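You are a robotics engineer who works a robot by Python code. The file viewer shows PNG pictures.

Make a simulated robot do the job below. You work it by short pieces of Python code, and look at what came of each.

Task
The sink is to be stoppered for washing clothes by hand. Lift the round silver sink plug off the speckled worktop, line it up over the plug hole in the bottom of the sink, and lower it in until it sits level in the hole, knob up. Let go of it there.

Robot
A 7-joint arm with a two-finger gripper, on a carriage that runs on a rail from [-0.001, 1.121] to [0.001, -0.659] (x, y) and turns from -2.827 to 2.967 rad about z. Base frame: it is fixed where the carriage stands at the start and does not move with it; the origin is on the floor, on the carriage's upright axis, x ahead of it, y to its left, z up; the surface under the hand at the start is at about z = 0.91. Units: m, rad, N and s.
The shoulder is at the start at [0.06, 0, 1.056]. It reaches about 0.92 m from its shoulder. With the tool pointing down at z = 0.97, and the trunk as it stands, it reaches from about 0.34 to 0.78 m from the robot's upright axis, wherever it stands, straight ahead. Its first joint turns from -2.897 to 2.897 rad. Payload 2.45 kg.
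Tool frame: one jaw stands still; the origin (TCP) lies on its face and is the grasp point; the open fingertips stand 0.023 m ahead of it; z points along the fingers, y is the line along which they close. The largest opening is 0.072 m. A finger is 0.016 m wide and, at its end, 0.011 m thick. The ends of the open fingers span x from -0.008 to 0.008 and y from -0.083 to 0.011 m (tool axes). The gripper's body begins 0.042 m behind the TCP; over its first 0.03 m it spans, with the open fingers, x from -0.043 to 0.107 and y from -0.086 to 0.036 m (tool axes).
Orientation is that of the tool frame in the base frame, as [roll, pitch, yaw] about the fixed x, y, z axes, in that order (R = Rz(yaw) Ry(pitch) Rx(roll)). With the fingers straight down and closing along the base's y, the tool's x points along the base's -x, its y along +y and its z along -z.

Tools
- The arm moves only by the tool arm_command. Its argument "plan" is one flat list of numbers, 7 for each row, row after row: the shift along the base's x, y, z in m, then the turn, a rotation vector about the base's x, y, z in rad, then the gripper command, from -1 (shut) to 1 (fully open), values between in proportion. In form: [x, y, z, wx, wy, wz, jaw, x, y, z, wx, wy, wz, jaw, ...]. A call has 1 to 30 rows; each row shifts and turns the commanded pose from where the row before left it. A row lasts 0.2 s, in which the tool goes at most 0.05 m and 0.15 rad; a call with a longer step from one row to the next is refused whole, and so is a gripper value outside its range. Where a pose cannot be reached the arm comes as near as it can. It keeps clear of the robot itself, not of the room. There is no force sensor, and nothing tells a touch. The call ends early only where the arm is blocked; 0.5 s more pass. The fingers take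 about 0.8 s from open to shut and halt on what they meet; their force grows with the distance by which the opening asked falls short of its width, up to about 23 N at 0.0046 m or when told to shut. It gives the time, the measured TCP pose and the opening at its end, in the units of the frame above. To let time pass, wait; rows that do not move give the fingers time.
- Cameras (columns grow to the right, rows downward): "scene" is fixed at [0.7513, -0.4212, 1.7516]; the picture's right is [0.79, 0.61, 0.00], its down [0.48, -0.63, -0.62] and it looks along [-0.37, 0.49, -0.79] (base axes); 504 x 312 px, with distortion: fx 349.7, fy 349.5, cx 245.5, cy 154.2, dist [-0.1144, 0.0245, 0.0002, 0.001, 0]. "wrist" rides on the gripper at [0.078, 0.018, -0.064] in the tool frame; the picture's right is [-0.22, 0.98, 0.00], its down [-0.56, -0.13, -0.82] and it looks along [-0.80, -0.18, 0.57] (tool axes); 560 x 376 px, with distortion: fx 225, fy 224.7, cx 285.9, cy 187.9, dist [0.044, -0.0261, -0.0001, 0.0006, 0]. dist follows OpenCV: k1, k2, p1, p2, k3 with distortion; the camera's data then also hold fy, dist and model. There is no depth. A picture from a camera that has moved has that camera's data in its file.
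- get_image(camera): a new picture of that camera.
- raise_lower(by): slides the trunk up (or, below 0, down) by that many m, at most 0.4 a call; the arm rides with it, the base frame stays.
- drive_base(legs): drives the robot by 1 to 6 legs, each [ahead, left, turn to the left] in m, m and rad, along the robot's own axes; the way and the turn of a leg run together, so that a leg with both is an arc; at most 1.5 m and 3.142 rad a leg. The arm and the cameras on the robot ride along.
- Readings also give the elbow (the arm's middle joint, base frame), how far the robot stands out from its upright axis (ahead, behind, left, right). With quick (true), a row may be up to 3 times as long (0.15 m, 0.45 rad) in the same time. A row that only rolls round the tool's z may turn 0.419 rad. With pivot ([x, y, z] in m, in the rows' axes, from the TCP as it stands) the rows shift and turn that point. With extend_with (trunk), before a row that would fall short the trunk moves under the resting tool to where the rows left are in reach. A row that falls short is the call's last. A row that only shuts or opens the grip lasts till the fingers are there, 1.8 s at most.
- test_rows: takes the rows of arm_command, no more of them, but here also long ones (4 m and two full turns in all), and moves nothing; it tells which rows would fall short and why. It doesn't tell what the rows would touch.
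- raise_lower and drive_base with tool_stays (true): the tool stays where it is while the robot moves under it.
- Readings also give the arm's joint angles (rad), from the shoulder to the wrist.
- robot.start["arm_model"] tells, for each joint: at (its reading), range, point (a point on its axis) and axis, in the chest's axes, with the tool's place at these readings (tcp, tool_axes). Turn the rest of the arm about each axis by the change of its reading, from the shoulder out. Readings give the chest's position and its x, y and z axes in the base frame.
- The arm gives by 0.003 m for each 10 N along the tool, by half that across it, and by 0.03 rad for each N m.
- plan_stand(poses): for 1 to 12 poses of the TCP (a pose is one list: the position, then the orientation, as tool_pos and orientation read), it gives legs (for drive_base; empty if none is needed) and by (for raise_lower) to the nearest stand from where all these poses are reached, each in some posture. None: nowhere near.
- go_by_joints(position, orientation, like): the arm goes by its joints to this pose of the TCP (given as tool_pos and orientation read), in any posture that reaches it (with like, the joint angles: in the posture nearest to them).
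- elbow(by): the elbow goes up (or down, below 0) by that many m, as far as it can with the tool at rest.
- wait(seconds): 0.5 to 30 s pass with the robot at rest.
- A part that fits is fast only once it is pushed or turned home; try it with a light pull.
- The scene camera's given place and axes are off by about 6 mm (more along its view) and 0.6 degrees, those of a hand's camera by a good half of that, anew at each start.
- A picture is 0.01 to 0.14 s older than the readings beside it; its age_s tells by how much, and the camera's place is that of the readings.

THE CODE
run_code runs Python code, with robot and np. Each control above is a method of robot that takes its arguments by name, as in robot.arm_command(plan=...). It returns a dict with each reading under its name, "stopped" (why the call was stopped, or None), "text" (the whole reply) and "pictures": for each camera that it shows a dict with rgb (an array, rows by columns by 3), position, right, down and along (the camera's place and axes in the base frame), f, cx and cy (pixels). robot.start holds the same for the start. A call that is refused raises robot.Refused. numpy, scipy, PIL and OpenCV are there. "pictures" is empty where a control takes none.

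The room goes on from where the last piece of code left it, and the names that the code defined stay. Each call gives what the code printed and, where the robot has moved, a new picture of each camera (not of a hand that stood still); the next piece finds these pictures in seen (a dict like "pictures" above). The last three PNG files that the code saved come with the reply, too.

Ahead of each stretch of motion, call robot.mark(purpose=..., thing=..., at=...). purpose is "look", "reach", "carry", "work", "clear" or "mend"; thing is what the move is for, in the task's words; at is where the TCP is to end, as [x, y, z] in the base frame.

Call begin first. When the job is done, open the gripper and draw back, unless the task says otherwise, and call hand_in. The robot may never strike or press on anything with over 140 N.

Request:
begin()

```text
The code runs in /workdir/runs/start0.
clock: 0.0
tool_pos: [0.4477, -0.1373, 1.1847]
orientation: [3.141, 0.0, -3.14]
width: 0.0718
joint angles: [0.267, 0.143, -0.08, 1.812, -0.387, 1.403, -0.752]
elbow: [0.151, -0.0288, 1.4544]
trunk travel left (down, up): [-0.539, 0.051]
robot x, y, heading: [-0.0005, -0.0003, -0.0]
stands out: [0.512, 0.228, 1.331, 0.869]
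chest position: [-0.0007, -0.0002, 1.0569]
chest axes: [[1.0, 0.0, 0.0], [0.0, 1.0, 0.0], [0.0, 0.0, 1.0]]
at 0 s; pictures: scene, wrist
```

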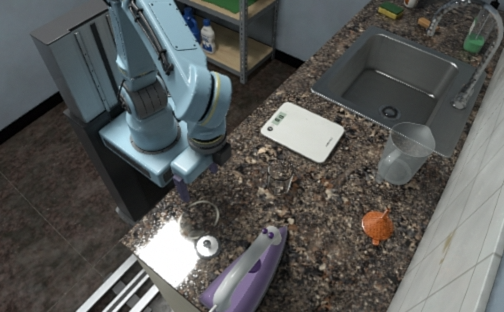

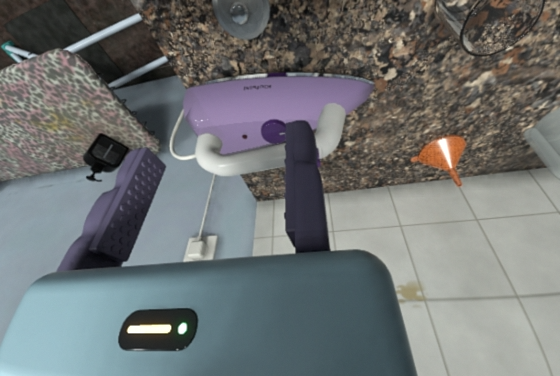

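```python
import numpy as np, cv2
from PIL import Image
s=robot.start
print({k:v for k,v in s.items() if k not in('pictures',)})
for c,p in s['pictures'].items():
    print(c,{k:v for k,v in p.items() if k!='rgb'})
def up(p,name,box=None,k=3):
    im=Image.fromarray(p['rgb'])
    if box: im=im.crop(box)
    im.resize((im.width*k,im.height*k),Image.BICUBIC).save(name)
up(s['pictures']['scene'],'a.png')
up(s['pictures']['scene'],'b.png',(150,170,300,300),8)
up(s['pictures']['scene'],'c.png',(300,0,504,190),6)
```

```text
{'stopped': None, 'text': 'clock: 0.0\ntool_pos: [0.4477, -0.1373, 1.1847]\norientation: [3.141, 0.0, -3.14]\nwidth: 0.0718\njoint angles: [0.267, 0.143, -0.08, 1.812, -0.387, 1.403, -0.752]\nelbow: [0.151, -0.0288, 1.4544]\ntrunk travel left (down, up): [-0.539, 0.051]\nrobot x, y, heading: [-0.0005, -0.0003, -0.0]\nstands out: [0.512, 0.228, 1.331, 0.869]\nchest position: [-0.0007, -0.0002, 1.0569]\nchest axes: [[1.0, 0.0, 0.0], [0.0, 1.0, 0.0], [0.0, 0.0, 1.0]]', 'clock': 0.0, 'tool_pos': [0.4477, -0.1373, 1.1847], 'orientation': [3.141, 0.0, -3.14], 'width': 0.0718, 'joint angles': [0.267, 0.143, -0.08, 1.812, -0.387, 1.403, -0.752], 'elbow': [0.151, -0.0288, 1.4544], 'trunk travel left (down, up)': [-0.539, 0.051], 'robot x, y, heading': [-0.0005, -0.0003, -0.0], 'stands out': [0.512, 0.228, 1.331, 0.869], 'chest position': [-0.0007, -0.0002, 1.0569], 'chest axes': [[1.0, 0.0, 0.0], [0.0, 1.0, 0.0], [0.0, 0.0, 1.0]], 'arm_model': {'at': [0.26773, 0.14382, -0.08046, 1.81252, -0.38694, 1.40272, -0.75154], 'range': [[-2.86234, 2.86234], [-1.46608, 2.05949], [-2.56563, 2.56563], [0.03491, 2.56563], [-2.86234, 2.86234], [-2.86234, 2.86234], [-3.00197, 3.00197]], 'point': [[0.06, 0.0, -0.1684], [0.06, 0.0, 0.0], [0.0768, -0.0046, 0.1205], [0.1517, -0.0283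, 0.3962], [0.2556, -0.066, 0.3928], [0.4473, -0.1364, 0.31], [0.4473, -0.1364, 0.24]], 'axis': [[0.0, 0.0, -1.0], [0.2646, 0.9644, 0.0], [0.1382, -0.0379, 0.9897], [0.3404, 0.9402, -0.0115], [0.87, -0.3196, -0.3755], [0.5915, 0.6326, -0.4999], [0.0003, 0.0002, -1.0]], 'slides': [False, False, False, False, False, False, False], 'tcp': [0.4474, -0.1364, 0.1284], 'tool_axes': [[-1.0, 0.0003, -0.0003], [0.0003, 1.0, 0.0002], [0.0003, 0.0002, -1.0]]}}
scene {'position': array([ 0.7513, -0.4212,  1.7516]), 'right': array([0.7949, 0.6068, 0.    ]), 'down': array([ 0.4779, -0.6261, -0.6161]), 'along': array([-0.3738,  0.4897, -0.7877]), 'f': 349.7, 'cx': 245.5, 'cy': 154.2, 'fy': 349.5, 'dist': array([-0.1144,  0.0245,  0.0002,  0.001 ,  0.    ]), 'model': 'radial', 'age_s': 0.096}
wrist {'position': array([ 0.3689, -0.118 ,  1.2483]), 'right': array([ 2.163e-01,  9.764e-01, -5.000e-04]), 'down': array([ 0.5609, -0.1239,  0.8186]), 'along': array([ 0.7991, -0.1774, -0.5745]), 'f': 225.0, 'cx': 285.9, 'cy': 187.9, 'fy': 224.7, 'dist': array([ 0.044 , -0.0261, -0.0001,  0.0006,  0.    ]), 'model': 'radial', 'age_s': 0.026}
at 0 s; pictures: a.png, b.png, c.png
```

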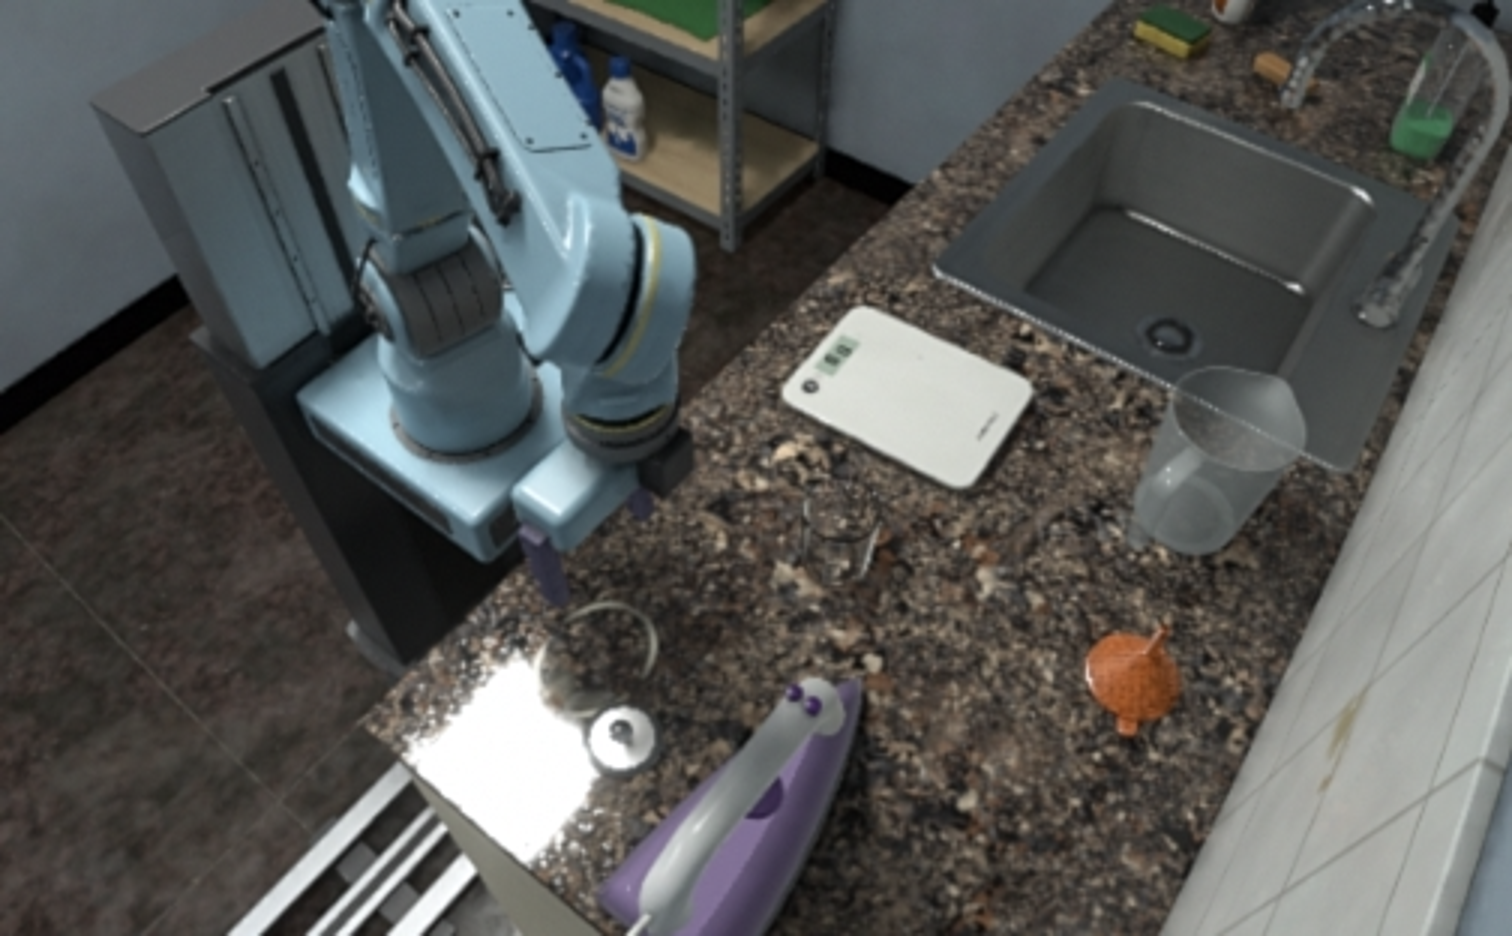

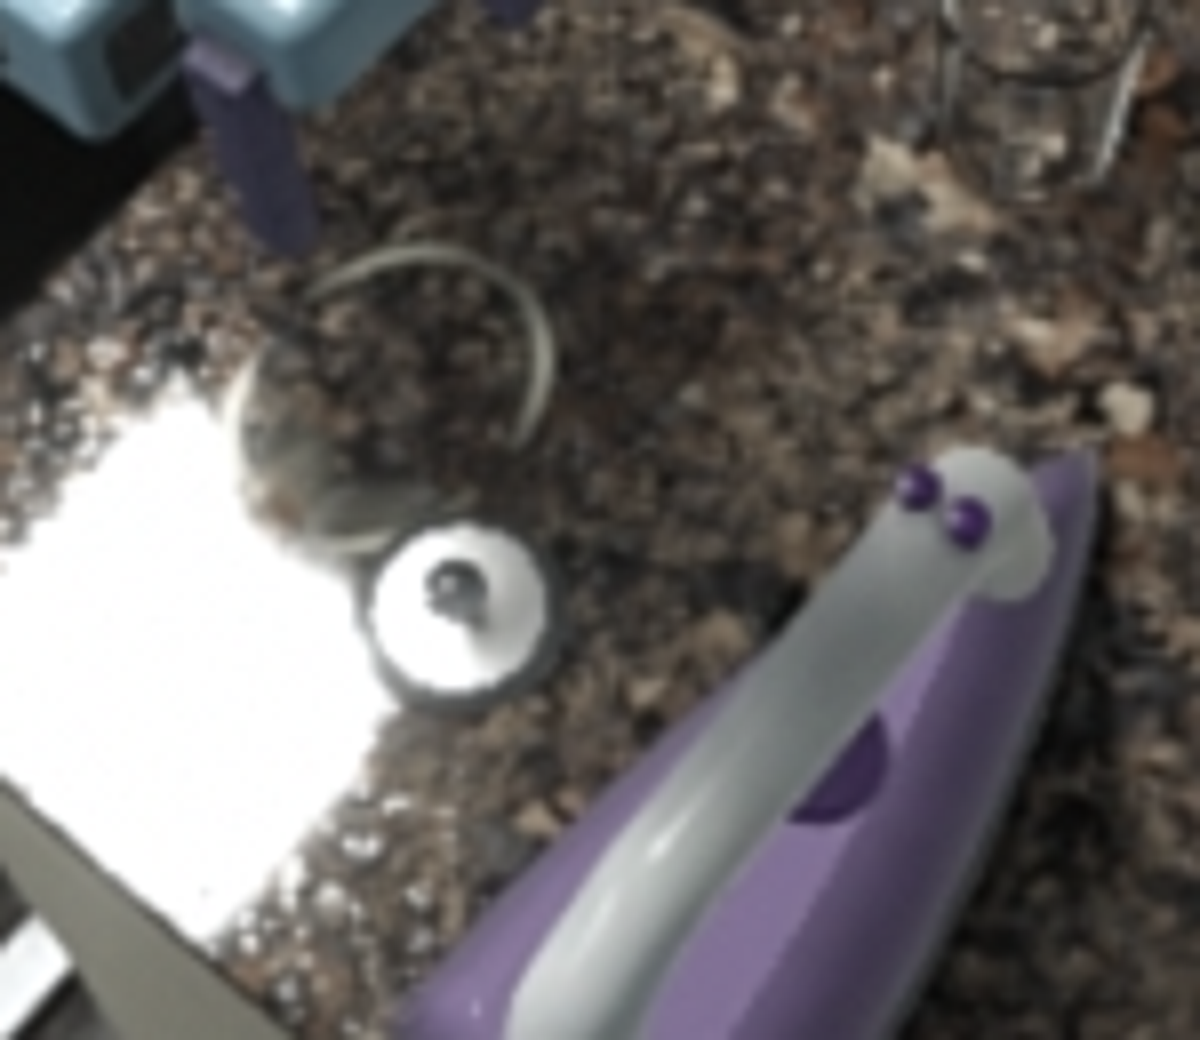

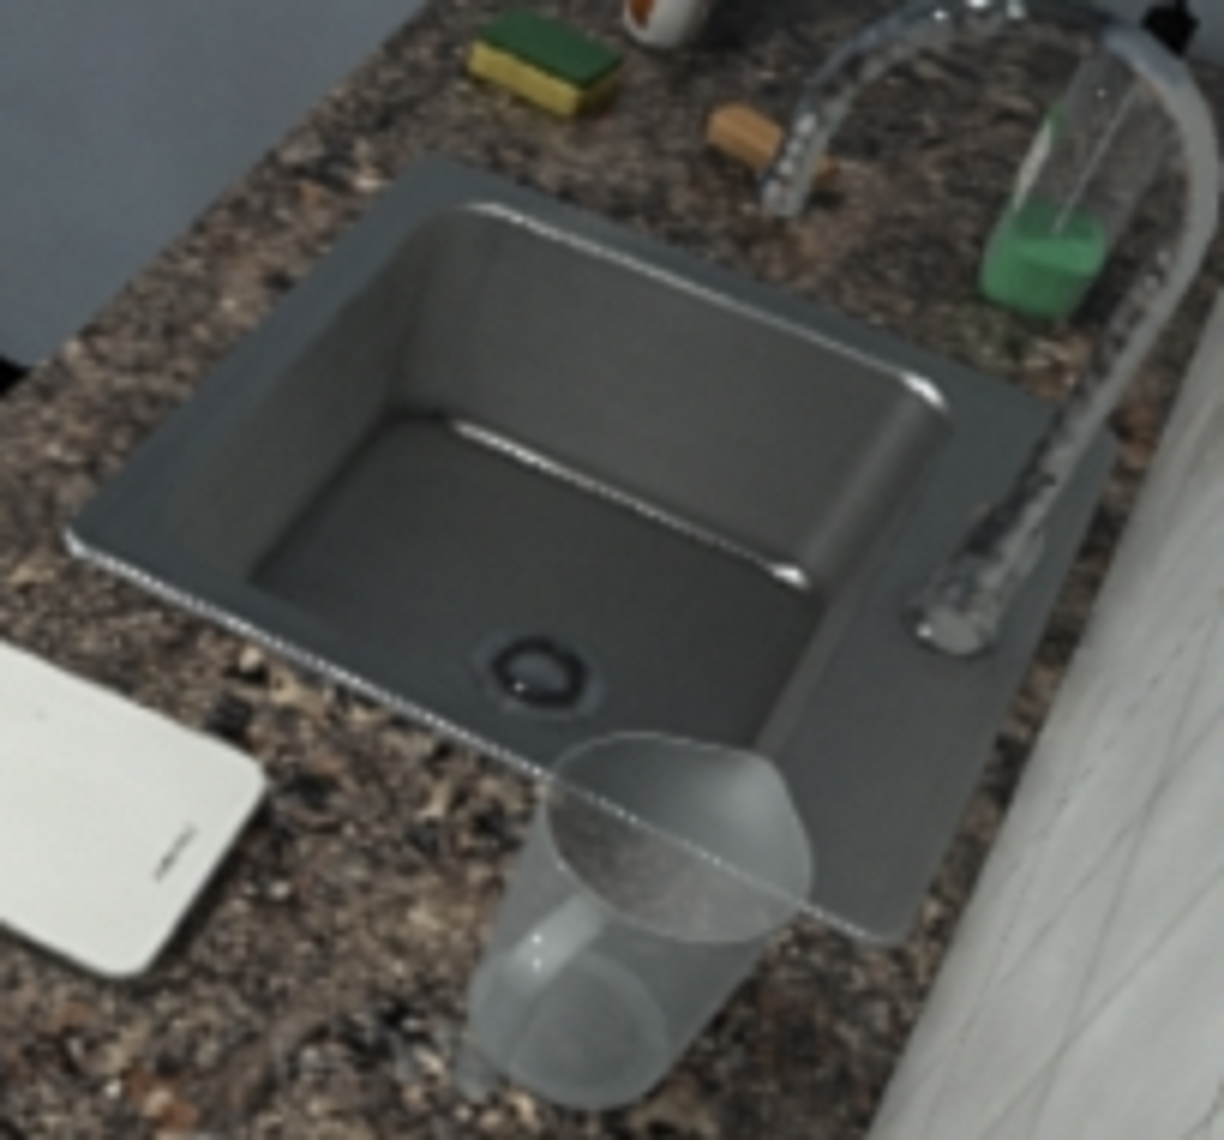

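```python
def K(p): return np.array([[p['f'],0,p['cx']],[0,p.get('fy',p['f']),p['cy']],[0,0,1.]])
def Rc(p): return np.array([p['right'],p['down'],p['along']]).T
def ray(p,u,v):
    n=cv2.undistortPointsIter(np.array([[[u,v]]],float),K(p),np.array(p['dist'],float),None,None,(3,100,1e-9))[0,0]
    d=Rc(p)@np.array([n[0],n[1],1]); return np.array(p['position']),d/np.linalg.norm(d)
def hit(p,u,v,z):
    o,d=ray(p,u,v); return o+d*(z-o[2])/d[2]
def proj(p,X):
    X=np.atleast_2d(X).astype(float); c=(X-p['position'])@Rc(p)
    return cv2.projectPoints(c,np.zeros(3),np.zeros(3),K(p),np.array(p['dist'],float))[0][:,0]
def tri(*rs):
    A=np.zeros((3,3));b=np.zeros(3)
    for o,d in rs:
        M=np.eye(3)-np.outer(d,d);A+=M;b+=M@o
    X=np.linalg.solve(A,b)
    return X,[np.linalg.norm(np.cross(X-o,d)) for o,d in rs]
np.set_printoptions(precision=4,suppress=True)
S0=s['pictures']['scene'];W0=s['pictures']['wrist']
up(W0,'a.png',None,3)
up(W0,'b.png',(190,0,300,70),10)
def sc(u,v,k=3,x0=0,y0=0): return ((u+.5)/k-.5+x0,(v+.5)/k-.5+y0)
for n,uv,z in [('plug',sc(460,608,8,150,170),.92),('knob',sc(457,588,8,150,170),.94),('ring',sc(390,400,8,150,170),.91),('glass',sc(838,555),.91),('sinkFL',sc(935,268),.91),('sinkBL',sc(1350,472),.91),('sinkFR',sc(1115,80),.91),('sinkBR',sc(1458,215),.91),('tap',sc(1378,312),.91),('drain',sc(538,673,6,300,0),.75),('drain',sc(538,673,6,300,0),.72),('drain',sc(538,673,6,300,0),.78),('jug',sc(1185,515),.91),('corner',sc(362,722),.91),('irontip',sc(860,680),.92),('ironheel',sc(603,890),.93)]:
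    print(n,hit(S0,*uv,z))
print(tri(ray(S0,*sc(457,588,8,150,170)),ray(W0,240,6)))
print(proj(S0,[s['tool_pos']])*3)
```

```text
plug [ 0.4573 -0.1962  0.92  ]
knob [ 0.4593 -0.1972  0.94  ]
ring [ 0.3864 -0.1516  0.91  ]
glass [0.4955 0.0721 0.91  ]
sinkFL [0.3593 0.4838 0.91  ]
sinkBL [0.8702 0.4837 0.91  ]
sinkFR [0.3581 1.0191 0.91  ]
sinkBR [0.8642 1.0281 0.91  ]
tap [0.8251 0.7559 0.91  ]
drain [0.6109 0.736  0.75  ]
drain [0.6067 0.7706 0.72  ]
drain [0.6151 0.7013 0.78  ]
jug [0.7472 0.3216 0.91  ]
corner [ 0.2653 -0.3233  0.91  ]
irontip [ 0.5867 -0.0298  0.92  ]
ironheel [ 0.5312 -0.303   0.93  ]
(array([ 0.4519, -0.1916,  0.9198]), [np.float64(9.525883366019287e-05), np.float64(9.525883366025535e-05)])
[[633.0207 502.1815]]
at 0 s; pictures: a.png, b.png
```

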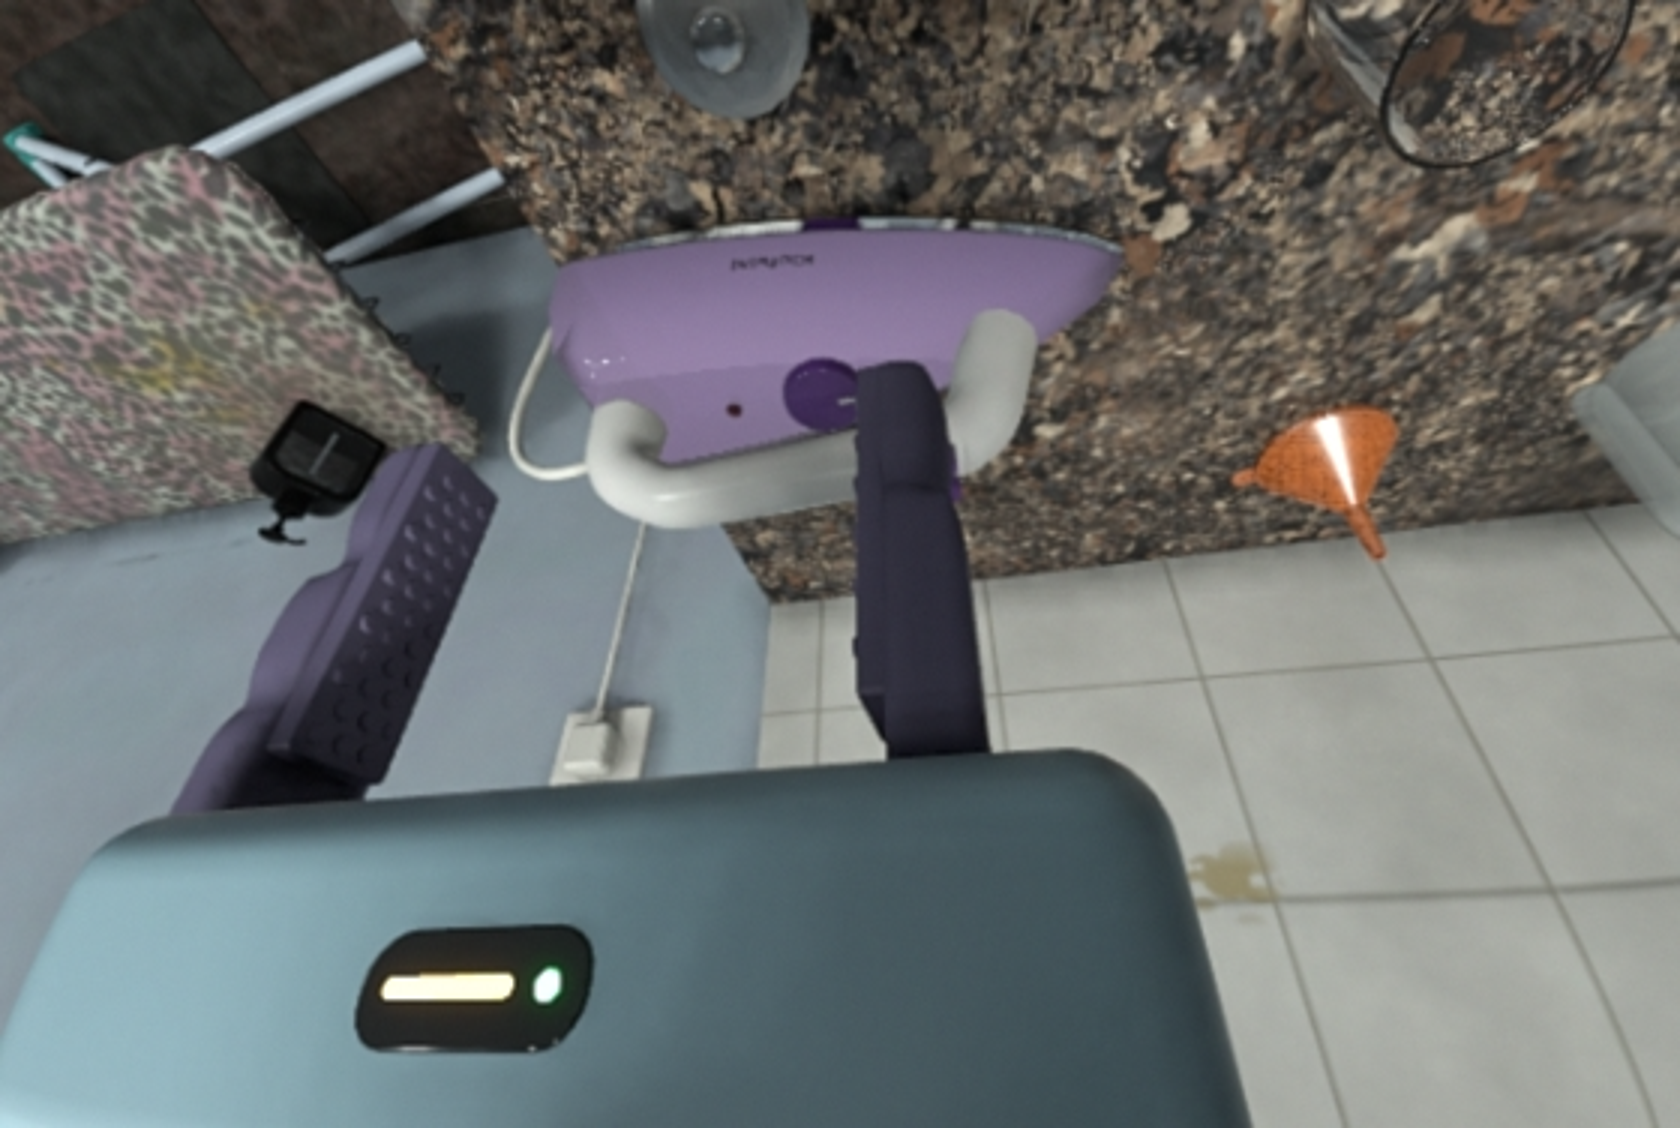

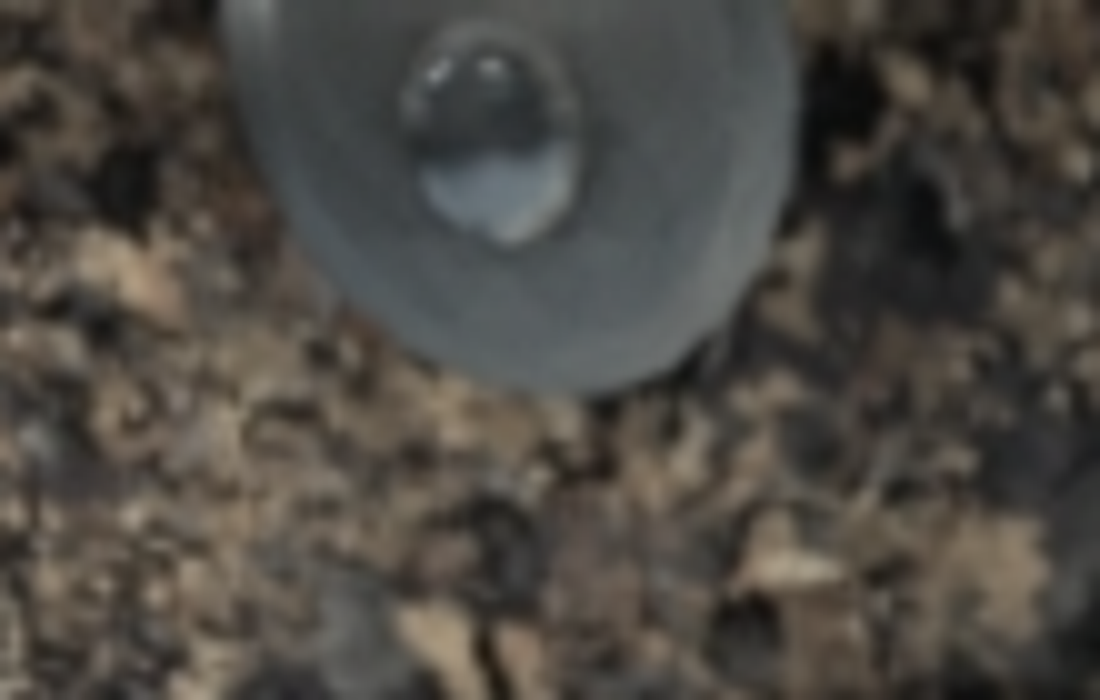

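```python
kn=sc(492,132,10,190,0)
print(tri(ray(S0,*sc(457,588,8,150,170)),ray(W0,*kn)))
for z in (.91,.92,.93):
    pts=[hit(W0,*sc(u,v,10,190,0),z) for u,v in [(222,10),(240,120),(290,240),(400,350),(560,398),(700,340),(780,220),(800,100),(790,10)]]
    P=np.array(pts)[:,:2];A=np.c_[2*P,np.ones(len(P))];r=np.linalg.lstsq(A,(P**2).sum(1),rcond=None)[0]
    print(z,r[:2],np.sqrt(r[2]+r[0]**2+r[1]**2))
for z in (.93,.94,.95): print(hit(W0,*kn,z),np.linalg.norm(hit(W0,*sc(402,110,10,190,0),z)-hit(W0,*sc(582,130,10,190,0),z)))
print('iron tip',tri(ray(S0,*sc(858,680)),ray(W0,*sc(1122,255))))
print('funnel tip',tri(ray(S0,*sc(1165,627)),ray(W0,*sc(1378,555))))
print('funnel tab',tri(ray(S0,*sc(1127,730)),ray(W0,*sc(1238,480))))
print('iron button',tri(ray(S0,*sc(812,706)),ray(W0,*sc(955,488))))
print('white speck',tri(ray(S0,*sc(873,662)),ray(W0,*sc(1172,222))))
print('brown speck',tri(ray(S0,*sc(878,682)),ray(W0,*sc(1140,255))))
print('iron dial',tri(ray(S0,*sc(760,795)),ray(W0,*sc(822,395))))
for uv in [(560,275),(700,232),(830,220),(1000,225)]: print(hit(W0,*sc(*uv),.915))
for uv in [(240,440),(330,275),(440,245),(545,340),(520,445),(360,550)]: print(hit(S0,*sc(*uv,8,150,170),.91),hit(S0,*sc(*uv,8,150,170),.95))
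im=S0['rgb'][190:265,170:235].astype(float)/255
Image.fromarray((im**.6*255).astype('uint8')).resize((65*14,75*14),Image.LANCZOS).save('a.png')
```

```text
(array([ 0.4552, -0.1938,  0.9284]), [np.float64(0.0002098270595930757), np.float64(0.0002098270595930298)])
0.91 [ 0.456  -0.1935] 0.03451130497308389
0.92 [ 0.4534 -0.1913] 0.033491165896141636
0.93 [ 0.4508 -0.1891] 0.032471026819191576
[ 0.4549 -0.1932  0.93  ] 0.020517170612255543
[ 0.4522 -0.1909  0.94  ] 0.019872584667792598
[ 0.4495 -0.1885  0.95  ] 0.019227998723329625
iron tip (array([ 0.5857, -0.0307,  0.9213]), [np.float64(0.000708749861508089), np.float64(0.0007087498615082151)])
funnel tip (array([0.7794, 0.1249, 0.9967]), [np.float64(0.001217805514607808), np.float64(0.0012178055146078177)])
funnel tab (array([0.7976, 0.0743, 0.9074]), [np.float64(0.0007638390442300739), np.float64(0.0007638390442300598)])
iron button (array([ 0.5964, -0.1269,  1.049 ]), [np.float64(0.0018949796629843046), np.float64(0.0018949796629842543)])
white speck (array([ 0.5835, -0.0024,  0.9065]), [np.float64(0.0007623052731699577), np.float64(0.0007623052731698828)])
brown speck (array([ 0.5979, -0.0163,  0.907 ]), [np.float64(0.0005818340309751761), np.float64(0.0005818340309752597)])
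iron dial (array([ 0.5912, -0.1854,  0.9809]), [np.float64(0.0011460568218604166), np.float64(0.0011460568218605225)])
[ 0.5375 -0.3175  0.915 ]
[ 0.5313 -0.2358  0.915 ]
[ 0.5394 -0.1705  0.915 ]
[ 0.5603 -0.0887  0.915 ]
[ 0.3567 -0.1935  0.91  ] [ 0.3754 -0.2043  0.95  ]
[ 0.3377 -0.1284  0.91  ] [ 0.3573 -0.1423  0.95  ]
[ 0.36   -0.0961  0.91  ] [ 0.3786 -0.1116  0.95  ]
[ 0.4129 -0.1024  0.91  ] [ 0.429  -0.1176  0.95  ]
[ 0.4317 -0.1377  0.91  ] [ 0.4469 -0.1511  0.95  ]
[ 0.4149 -0.1982  0.91  ] [ 0.4309 -0.2088  0.95  ]
at 0 s; pictures: a.png
```

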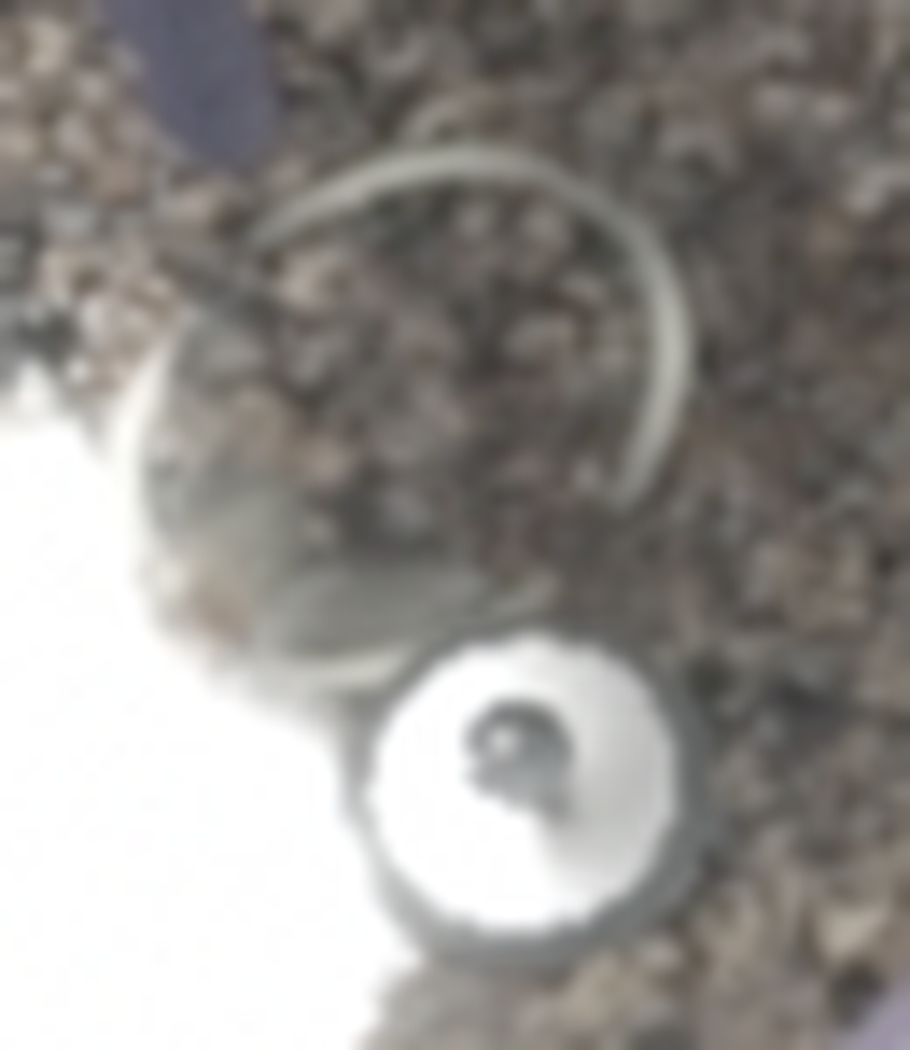

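```python
def hity(p,u,v,y,ax=1):
    o,d=ray(p,u,v); return o+d*(y-o[ax])/d[ax]
for uv in [(1292,105),(1305,65),(1340,20),(1395,3),(1460,22),(1500,70),(1495,130),(1440,215),(1378,312)]:
    print(uv,hity(S0,*sc(*uv),.756))
c=lambda u,v: sc(u,v,6,300,0)
print('rim')
for uv in [(490,207),(700,290),(915,382),(400,230),(170,480),(200,570),(500,735),(945,425),(800,700)]: print(uv,hit(S0,*c(*uv),.91))
print('bottom far edge')
for y in(.97,.96,.95,.94):
    print(y,[hity(S0,*c(*uv),y) for uv in [(460,430),(790,575)]])
for z in (.72,.73,.74,.75,.76):
    print(z,[hit(S0,*c(*uv),z) for uv in [(538,673),(490,668),(587,680),(470,668),(607,684),(250,582),(400,420),(815,600)]])
for n,uv,z in [('jugrim',(1238,420),1.05),('jugrim',(1238,420),1.08),('glassrim',(842,510),1.0)]: print(n,hit(S0,*sc(*uv),z))
am=s['arm_model']
print(robot.plan_stand(poses=[[.61,.75,.77,np.pi,0,np.pi],[.5,.75,1.0,np.pi,0,np.pi]]))
```

```text
(1292, 105) [0.6327 0.756  1.115 ]
(1305, 65) [0.6283 0.756  1.1639]
(1340, 20) [0.643  0.756  1.2232]
(1395, 3) [0.6856 0.756  1.2585]
(1460, 22) [0.7495 0.756  1.2624]
(1500, 70) [0.8045 0.756  1.2316]
(1495, 130) [0.8297 0.756  1.1723]
(1440, 215) [0.827  0.756  1.0596]
(1378, 312) [0.8251 0.756  0.9099]
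rim
(490, 207) [0.4183 0.9893 0.91  ]
(700, 290) [0.5781 0.9903 0.91  ]
(915, 382) [0.7345 0.9861 0.91  ]
(400, 230) [0.3788 0.9178 0.91  ]
(170, 480) [0.3816 0.568  0.91  ]
(200, 570) [0.4358 0.5059 0.91  ]
(500, 735) [0.6353 0.4907 0.91  ]
(945, 425) [0.7648 0.9516 0.91  ]
(800, 700) [0.7663 0.6285 0.91  ]
bottom far edge
0.97 [array([0.4548, 0.97  , 0.7351]), array([0.7213, 0.97  , 0.7364])]
0.96 [array([0.457 , 0.96  , 0.7424]), array([0.7215, 0.96  , 0.7437])]
0.95 [array([0.4591, 0.95  , 0.7497]), array([0.7217, 0.95  , 0.751 ])]
0.94 [array([0.4612, 0.94  , 0.757 ]), array([0.7219, 0.94  , 0.7583])]
0.72 [array([0.6067, 0.7706, 0.72  ]), array([0.577 , 0.7536, 0.72  ]), array([0.6377, 0.7863, 0.72  ]), array([0.5655, 0.7446, 0.72  ]), array([0.6508, 0.7916, 0.72  ]), array([0.3997, 0.7265, 0.72  ]), array([0.4072, 0.9715, 0.72  ]), array([0.7452, 0.9774, 0.72  ])]
0.73 [array([0.6081, 0.7591, 0.73  ]), array([0.5787, 0.7422, 0.73  ]), array([0.6388, 0.7746, 0.73  ]), array([0.5673, 0.7333, 0.73  ]), array([0.6518, 0.7799, 0.73  ]), array([0.4031, 0.7154, 0.73  ]), array([0.4105, 0.958 , 0.73  ]), array([0.7453, 0.9638, 0.73  ])]
0.74 [array([0.6095, 0.7475, 0.74  ]), array([0.5804, 0.7308, 0.74  ]), array([0.6399, 0.7629, 0.74  ]), array([0.5691, 0.722 , 0.74  ]), array([0.6528, 0.7681, 0.74  ]), array([0.4065, 0.7042, 0.74  ]), array([0.4138, 0.9445, 0.74  ]), array([0.7453, 0.9502, 0.74  ])]
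0.75 [array([0.6109, 0.736 , 0.75  ]), array([0.5821, 0.7194, 0.75  ]), array([0.641 , 0.7512, 0.75  ]), array([0.5709, 0.7107, 0.75  ]), array([0.6537, 0.7563, 0.75  ]), array([0.4099, 0.6931, 0.75  ]), array([0.4172, 0.931 , 0.75  ]), array([0.7454, 0.9367, 0.75  ])]
0.76 [array([0.6123, 0.7244, 0.76  ]), array([0.5838, 0.7081, 0.76  ]), array([0.6421, 0.7395, 0.76  ]), array([0.5727, 0.6994, 0.76  ]), array([0.6547, 0.7446, 0.76  ]), array([0.4133, 0.682 , 0.76  ]), array([0.4205, 0.9175, 0.76  ]), array([0.7455, 0.9231, 0.76  ])]
jugrim [0.7463 0.3282 1.05  ]
jugrim [0.7466 0.2962 1.08  ]
glassrim [0.4992 0.0606 1.    ]
{'stopped': None, 'text': 'legs: [[-0.0006, 0.6009, 0.0]]\nby: 0.0', 'legs': [[-0.0006, 0.6009, 0.0]], 'by': 0.0, 'pictures': {}}
at 0 s; pictures: scene, wrist
```

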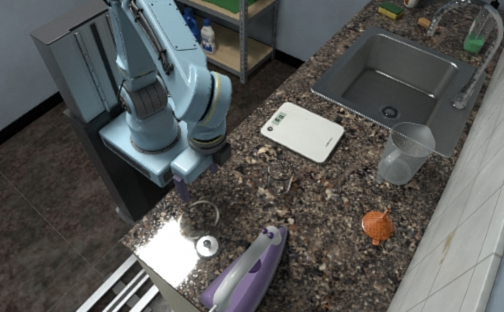

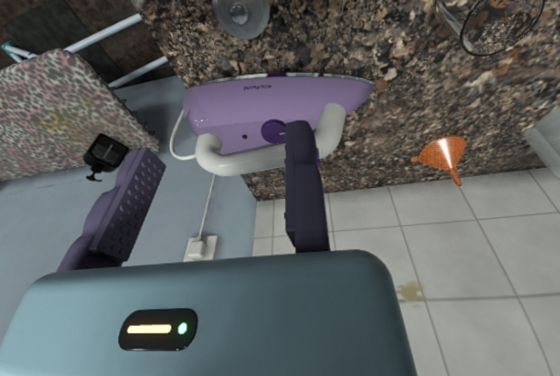

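```python
from scipy.spatial.transform import Rotation as Ro
from scipy.interpolate import PchipInterpolator
last=s
def jaw(w): return float(np.clip(2*w/.072-1,-1,1))
RD=Ro.from_euler('xyz',[np.pi,0,np.pi])
def rows_for(way,n,j0,j1=None,R=None,start=None):
    st=start or last
    P=np.array([st['tool_pos']]+list(way),float)
    L=np.r_[0,np.cumsum(np.linalg.norm(np.diff(P,axis=0),axis=1))]
    f=PchipInterpolator(L/L[-1],P)
    t=np.linspace(0,1,n+1);u=t*t*(3-2*t)
    Q=f(u);d=np.diff(Q,axis=0)
    w=np.zeros(3) if R is None else (R*Ro.from_euler('xyz',st['orientation']).inv()).as_rotvec()
    j1=j0 if j1 is None else j1
    return [[*d[i],*(w*(u[i+1]-u[i])),j0+(j1-j0)*u[i+1]] for i in range(n)]
def go(rows):
    global last
    last=robot.arm_command(plan=[float(x) for r in rows for x in r]);print(last['text']);return last
T=[.452,-.176,1.02]
robot.mark(purpose='reach',thing='sink plug',at=T)
go(rows_for([T],7,1,jaw(.044)))
```

```text
clock: 2.1
tool_pos: [0.4509, -0.1737, 1.0198]
orientation: [-3.14, 0.0, -3.138]
width: 0.0437
joint angles: [0.34, 0.379, -0.096, 2.044, -0.168, 0.838, -0.689]
elbow: [0.2336, -0.0626, 1.4183]
joints allow a turn about the tool's z of: [5.934, -2.967]
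trunk travel left (down, up): [-0.539, 0.051]
robot x, y, heading: [-0.0005, -0.0003, -0.0]
stands out: [0.515, 0.228, 1.331, 0.869]
chest position: [-0.0007, -0.0002, 1.0569]
chest axes: [[1.0, 0.0, 0.0], [0.0, 1.0, 0.0], [0.0, 0.0, 1.0]]
at 2 s; pictures: scene, wrist
```

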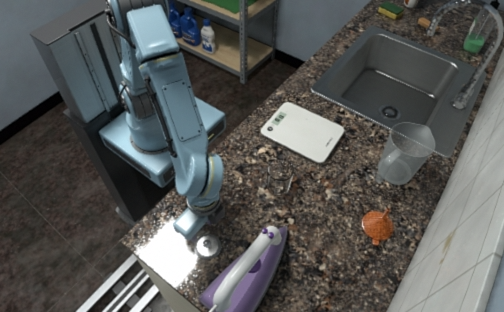

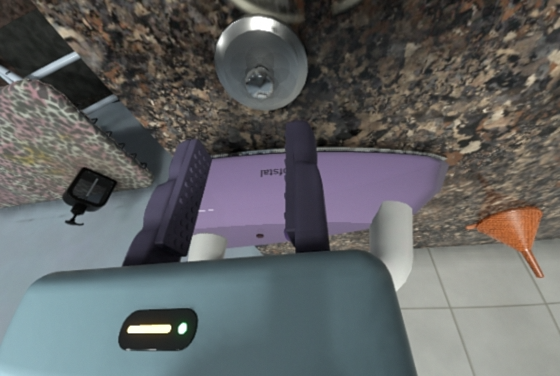

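```python
W1=seen['wrist'];S1=seen['scene']
up(W1,'a.png',(190,0,380,130),8)
up(S1,'b.png',(150,150,300,300),7)
print({k:v for k,v in W1.items() if k!='rgb'})
```

```text
{'position': array([ 0.3722, -0.1571,  1.0838]), 'right': array([ 0.2155,  0.9765, -0.0029]), 'down': array([ 0.5605, -0.1213,  0.8193]), 'along': array([ 0.7996, -0.1782, -0.5735]), 'f': 225.0, 'cx': 285.9, 'cy': 187.9, 'fy': 224.7, 'dist': array([ 0.044 , -0.0261, -0.0001,  0.0006,  0.    ]), 'model': 'radial', 'age_s': 0.013}
at 2 s; pictures: a.png, b.png
```

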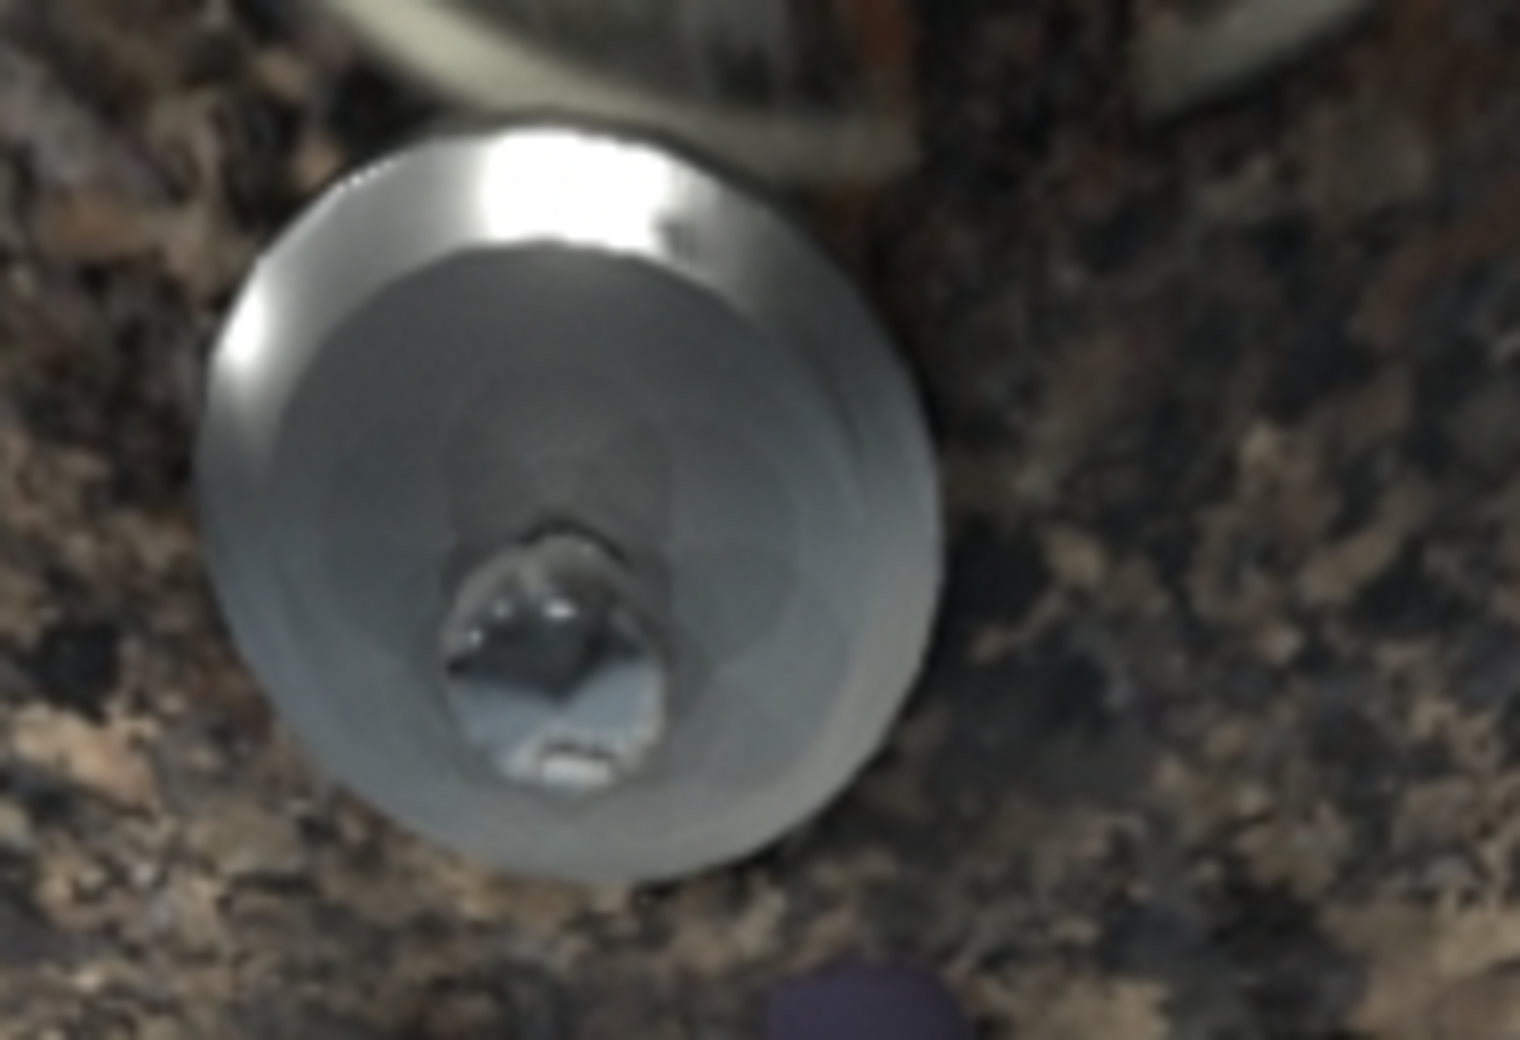

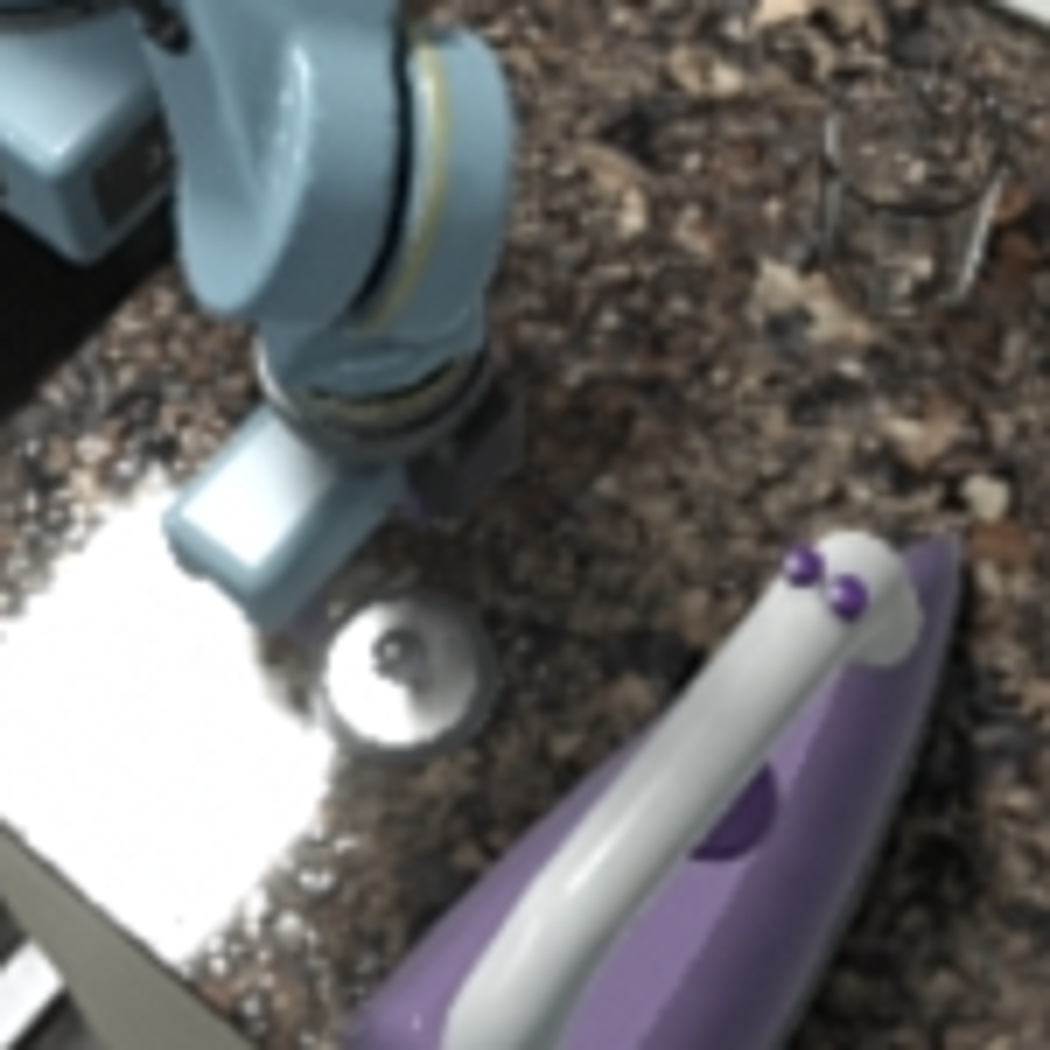

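```python
w=lambda u,v: sc(u,v,8,190,0)
def circ(p,uvs,z):
    P=np.array([hit(p,*uv,z) for uv in uvs])[:,:2];A=np.c_[2*P,np.ones(len(P))];r=np.linalg.lstsq(A,(P**2).sum(1),rcond=None)[0]
    R=np.sqrt(r[2]+r[0]**2+r[1]**2);return r[:2],round(R,4),round(np.std(np.linalg.norm(P-r[:2],axis=1)),5)
print('stain end',tri(ray(W1,*w(1160,85)),ray(S0,*sc(625,500,14,170,190))),tri(ray(W1,*w(915,150)),ray(S0,*sc(552,585,14,170,190))))
outer=[w(*a) for a in [(545,120),(420,143),(330,190),(255,260),(210,360),(197,470),(220,600),(280,715),(370,812),(480,868),(600,885),(730,865),(840,800),(915,690),(943,540),(920,410),(860,300),(770,205),(660,138)]]
inner=[w(*a) for a in [(540,242),(440,258),(350,315),(290,400),(268,490),(660,260),(750,320),(820,410),(860,520)]]
outer0=[sc(u,v,10,190,0) for u,v in [(222,10),(240,120),(290,240),(400,350),(560,398),(700,340),(780,220),(800,100),(790,10)]]
innerS=[sc(u,v,14,170,190) for u,v in [(530,632),(440,668),(378,750),(375,820),(420,900),(510,932),(600,905),(670,820),(670,740),(615,660)]]
for z in (.91,.915,.92,.925,.93):
    print(z,'outer',circ(W1,outer,z),circ(W0,outer0,z),'inner',circ(W1,inner,z),circ(S0,innerS,z))
k1=w(555,668)
print(tri(ray(W1,*k1),ray(W0,*kn)),tri(ray(W1,*k1),ray(S0,*sc(518,748,14,170,190))))
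for z in(.925,.93,.935,.94): print(hit(W1,*k1,z),np.linalg.norm(hit(W1,*w(443,655),z)-hit(W1,*w(667,680),z)))
print('white speck',tri(ray(W1,*(450,117)),ray(W0,*sc(1172,222))))
print('finger',proj(W1,[np.array(last['tool_pos'])+d for d in ([0,0,-.023],[-.008,0,-.023],[-.008,.011,-.023],[-.008,-.0437,-.023],[.008,-.0437,-.023])]))
up(W1,'a.png',(130,90,480,280),4)
```

```text
stain end (array([ 0.4311, -0.139 ,  0.9105]), [np.float64(0.00046031281906680125), np.float64(0.00046031281906671364)]) (array([ 0.4313, -0.1593,  0.9087]), [np.float64(0.0005612981389651716), np.float64(0.000561298138965184)])
0.91 outer (array([ 0.4574, -0.1956]), np.float64(0.0353), np.float64(0.00027)) (array([ 0.456 , -0.1935]), np.float64(0.0345), np.float64(0.00035)) inner (array([ 0.4582, -0.1964]), np.float64(0.0283), np.float64(0.00015)) (array([ 0.4531, -0.1931]), np.float64(0.0284), np.float64(0.00061))
0.915 outer (array([ 0.4549, -0.1945]), np.float64(0.0343), np.float64(0.00026)) (array([ 0.4547, -0.1924]), np.float64(0.034), np.float64(0.00035)) inner (array([ 0.4557, -0.1953]), np.float64(0.0275), np.float64(0.00015)) (array([ 0.4548, -0.1945]), np.float64(0.0282), np.float64(0.00061))
0.92 outer (array([ 0.4525, -0.1934]), np.float64(0.0333), np.float64(0.00025)) (array([ 0.4534, -0.1913]), np.float64(0.0335), np.float64(0.00034)) inner (array([ 0.4532, -0.1941]), np.float64(0.0267), np.float64(0.00014)) (array([ 0.4566, -0.1958]), np.float64(0.0281), np.float64(0.00061))
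0.925 outer (array([ 0.45  , -0.1923]), np.float64(0.0323), np.float64(0.00025)) (array([ 0.4521, -0.1902]), np.float64(0.033), np.float64(0.00034)) inner (array([ 0.4507, -0.193 ]), np.float64(0.0259), np.float64(0.00014)) (array([ 0.4584, -0.1972]), np.float64(0.0279), np.float64(0.0006))
0.93 outer (array([ 0.4476, -0.1912]), np.float64(0.0313), np.float64(0.00024)) (array([ 0.4508, -0.1891]), np.float64(0.0325), np.float64(0.00033)) inner (array([ 0.4483, -0.1919]), np.float64(0.0251), np.float64(0.00013)) (array([ 0.4602, -0.1985]), np.float64(0.0277), np.float64(0.0006))
(array([ 0.4546, -0.1941,  0.9313]), [np.float64(0.0011404397262506634), np.float64(0.001140439726250668)]) (array([ 0.4552, -0.195 ,  0.9307]), [np.float64(0.00046626599620259356), np.float64(0.00046626599620264213)])
[ 0.458  -0.1968  0.925 ] 0.02046259426701231
[ 0.4553 -0.1956  0.93  ] 0.019818306034423767
[ 0.4526 -0.1943  0.935 ] 0.01917401780183522
[ 0.4499 -0.1931  0.94  ] 0.0185297295692467
white speck (array([0.6523, 0.0384, 0.7902]), [np.float64(0.004311302332232538), np.float64(0.0043113023322325595)])
finger [[287.8581 138.9801]
 [284.4206 126.8239]
 [306.9825 122.8541]
 [202.0383 140.9124]
 [216.4726 161.2156]]
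at 2 s; pictures: a.png
```

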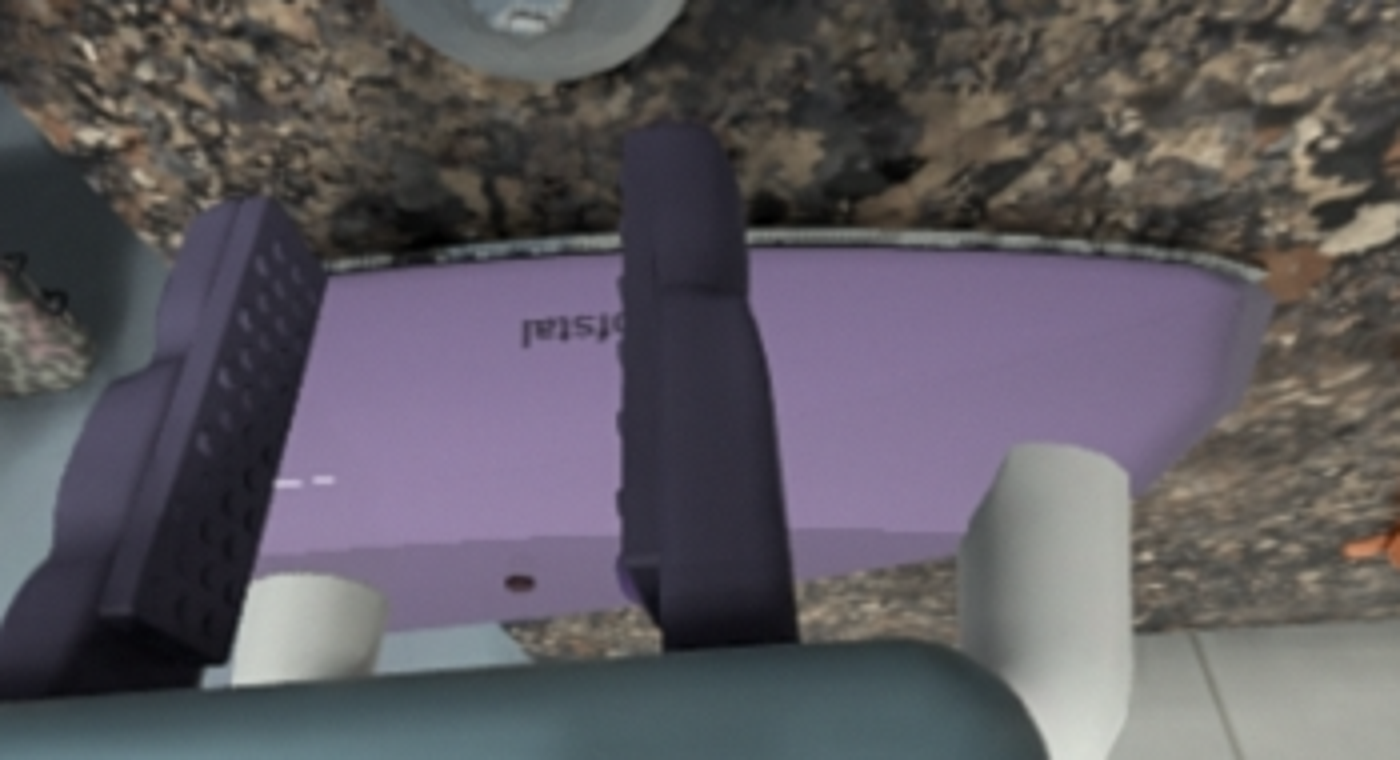

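```python
T=[.455,-.1828,.9455]
robot.mark(purpose='reach',thing='sink plug',at=T)
go(rows_for([[.4545,-.1812,.975],T],6,jaw(.044),jaw(.036),R=RD))
```

```text
clock: 3.9
tool_pos: [0.4563, -0.1835, 0.9457]
orientation: [3.14, -0.002, 3.138]
width: 0.0354
joint angles: [0.375, 0.532, -0.079, 2.077, -0.082, 0.621, -0.665]
elbow: [0.2802, -0.0907, 1.3859]
joints allow a turn about the tool's z of: [5.934, -3.142]
trunk travel left (down, up): [-0.539, 0.051]
robot x, y, heading: [-0.0005, -0.0003, -0.0]
stands out: [0.519, 0.228, 1.331, 0.869]
chest position: [-0.0006, -0.0002, 1.0569]
chest axes: [[1.0, 0.0, -0.0001], [0.0, 1.0, 0.0], [0.0001, 0.0, 1.0]]
at 4 s; pictures: scene, wrist
```

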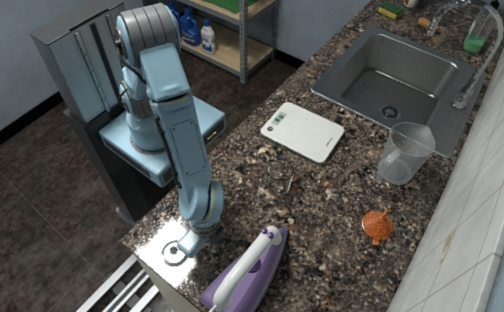

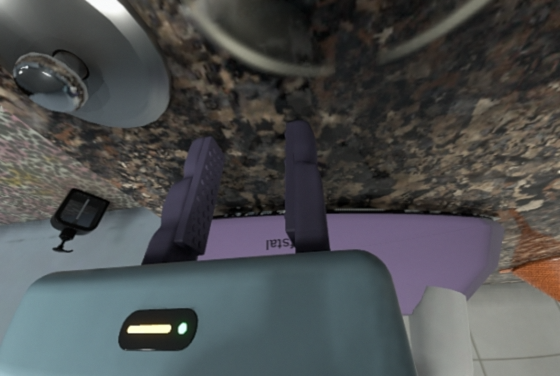

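```python
W2=seen['wrist'];S2=seen['scene']
up(W2,'a.png',(0,0,200,150),7)
up(S2,'b.png',(120,190,250,300),9)
up(W2,'c.png',None,3)
print({k:v for k,v in W2.items() if k!='rgb'})
```

```text
{'position': array([ 0.3769, -0.1659,  1.0079]), 'right': array([ 0.2213,  0.9752, -0.0001]), 'down': array([ 0.5616, -0.1275,  0.8176]), 'along': array([ 0.7972, -0.1809, -0.5758]), 'f': 225.0, 'cx': 285.9, 'cy': 187.9, 'fy': 224.7, 'dist': array([ 0.044 , -0.0261, -0.0001,  0.0006,  0.    ]), 'model': 'radial', 'age_s': 0.042}
at 4 s; pictures: a.png, b.png, c.png
```

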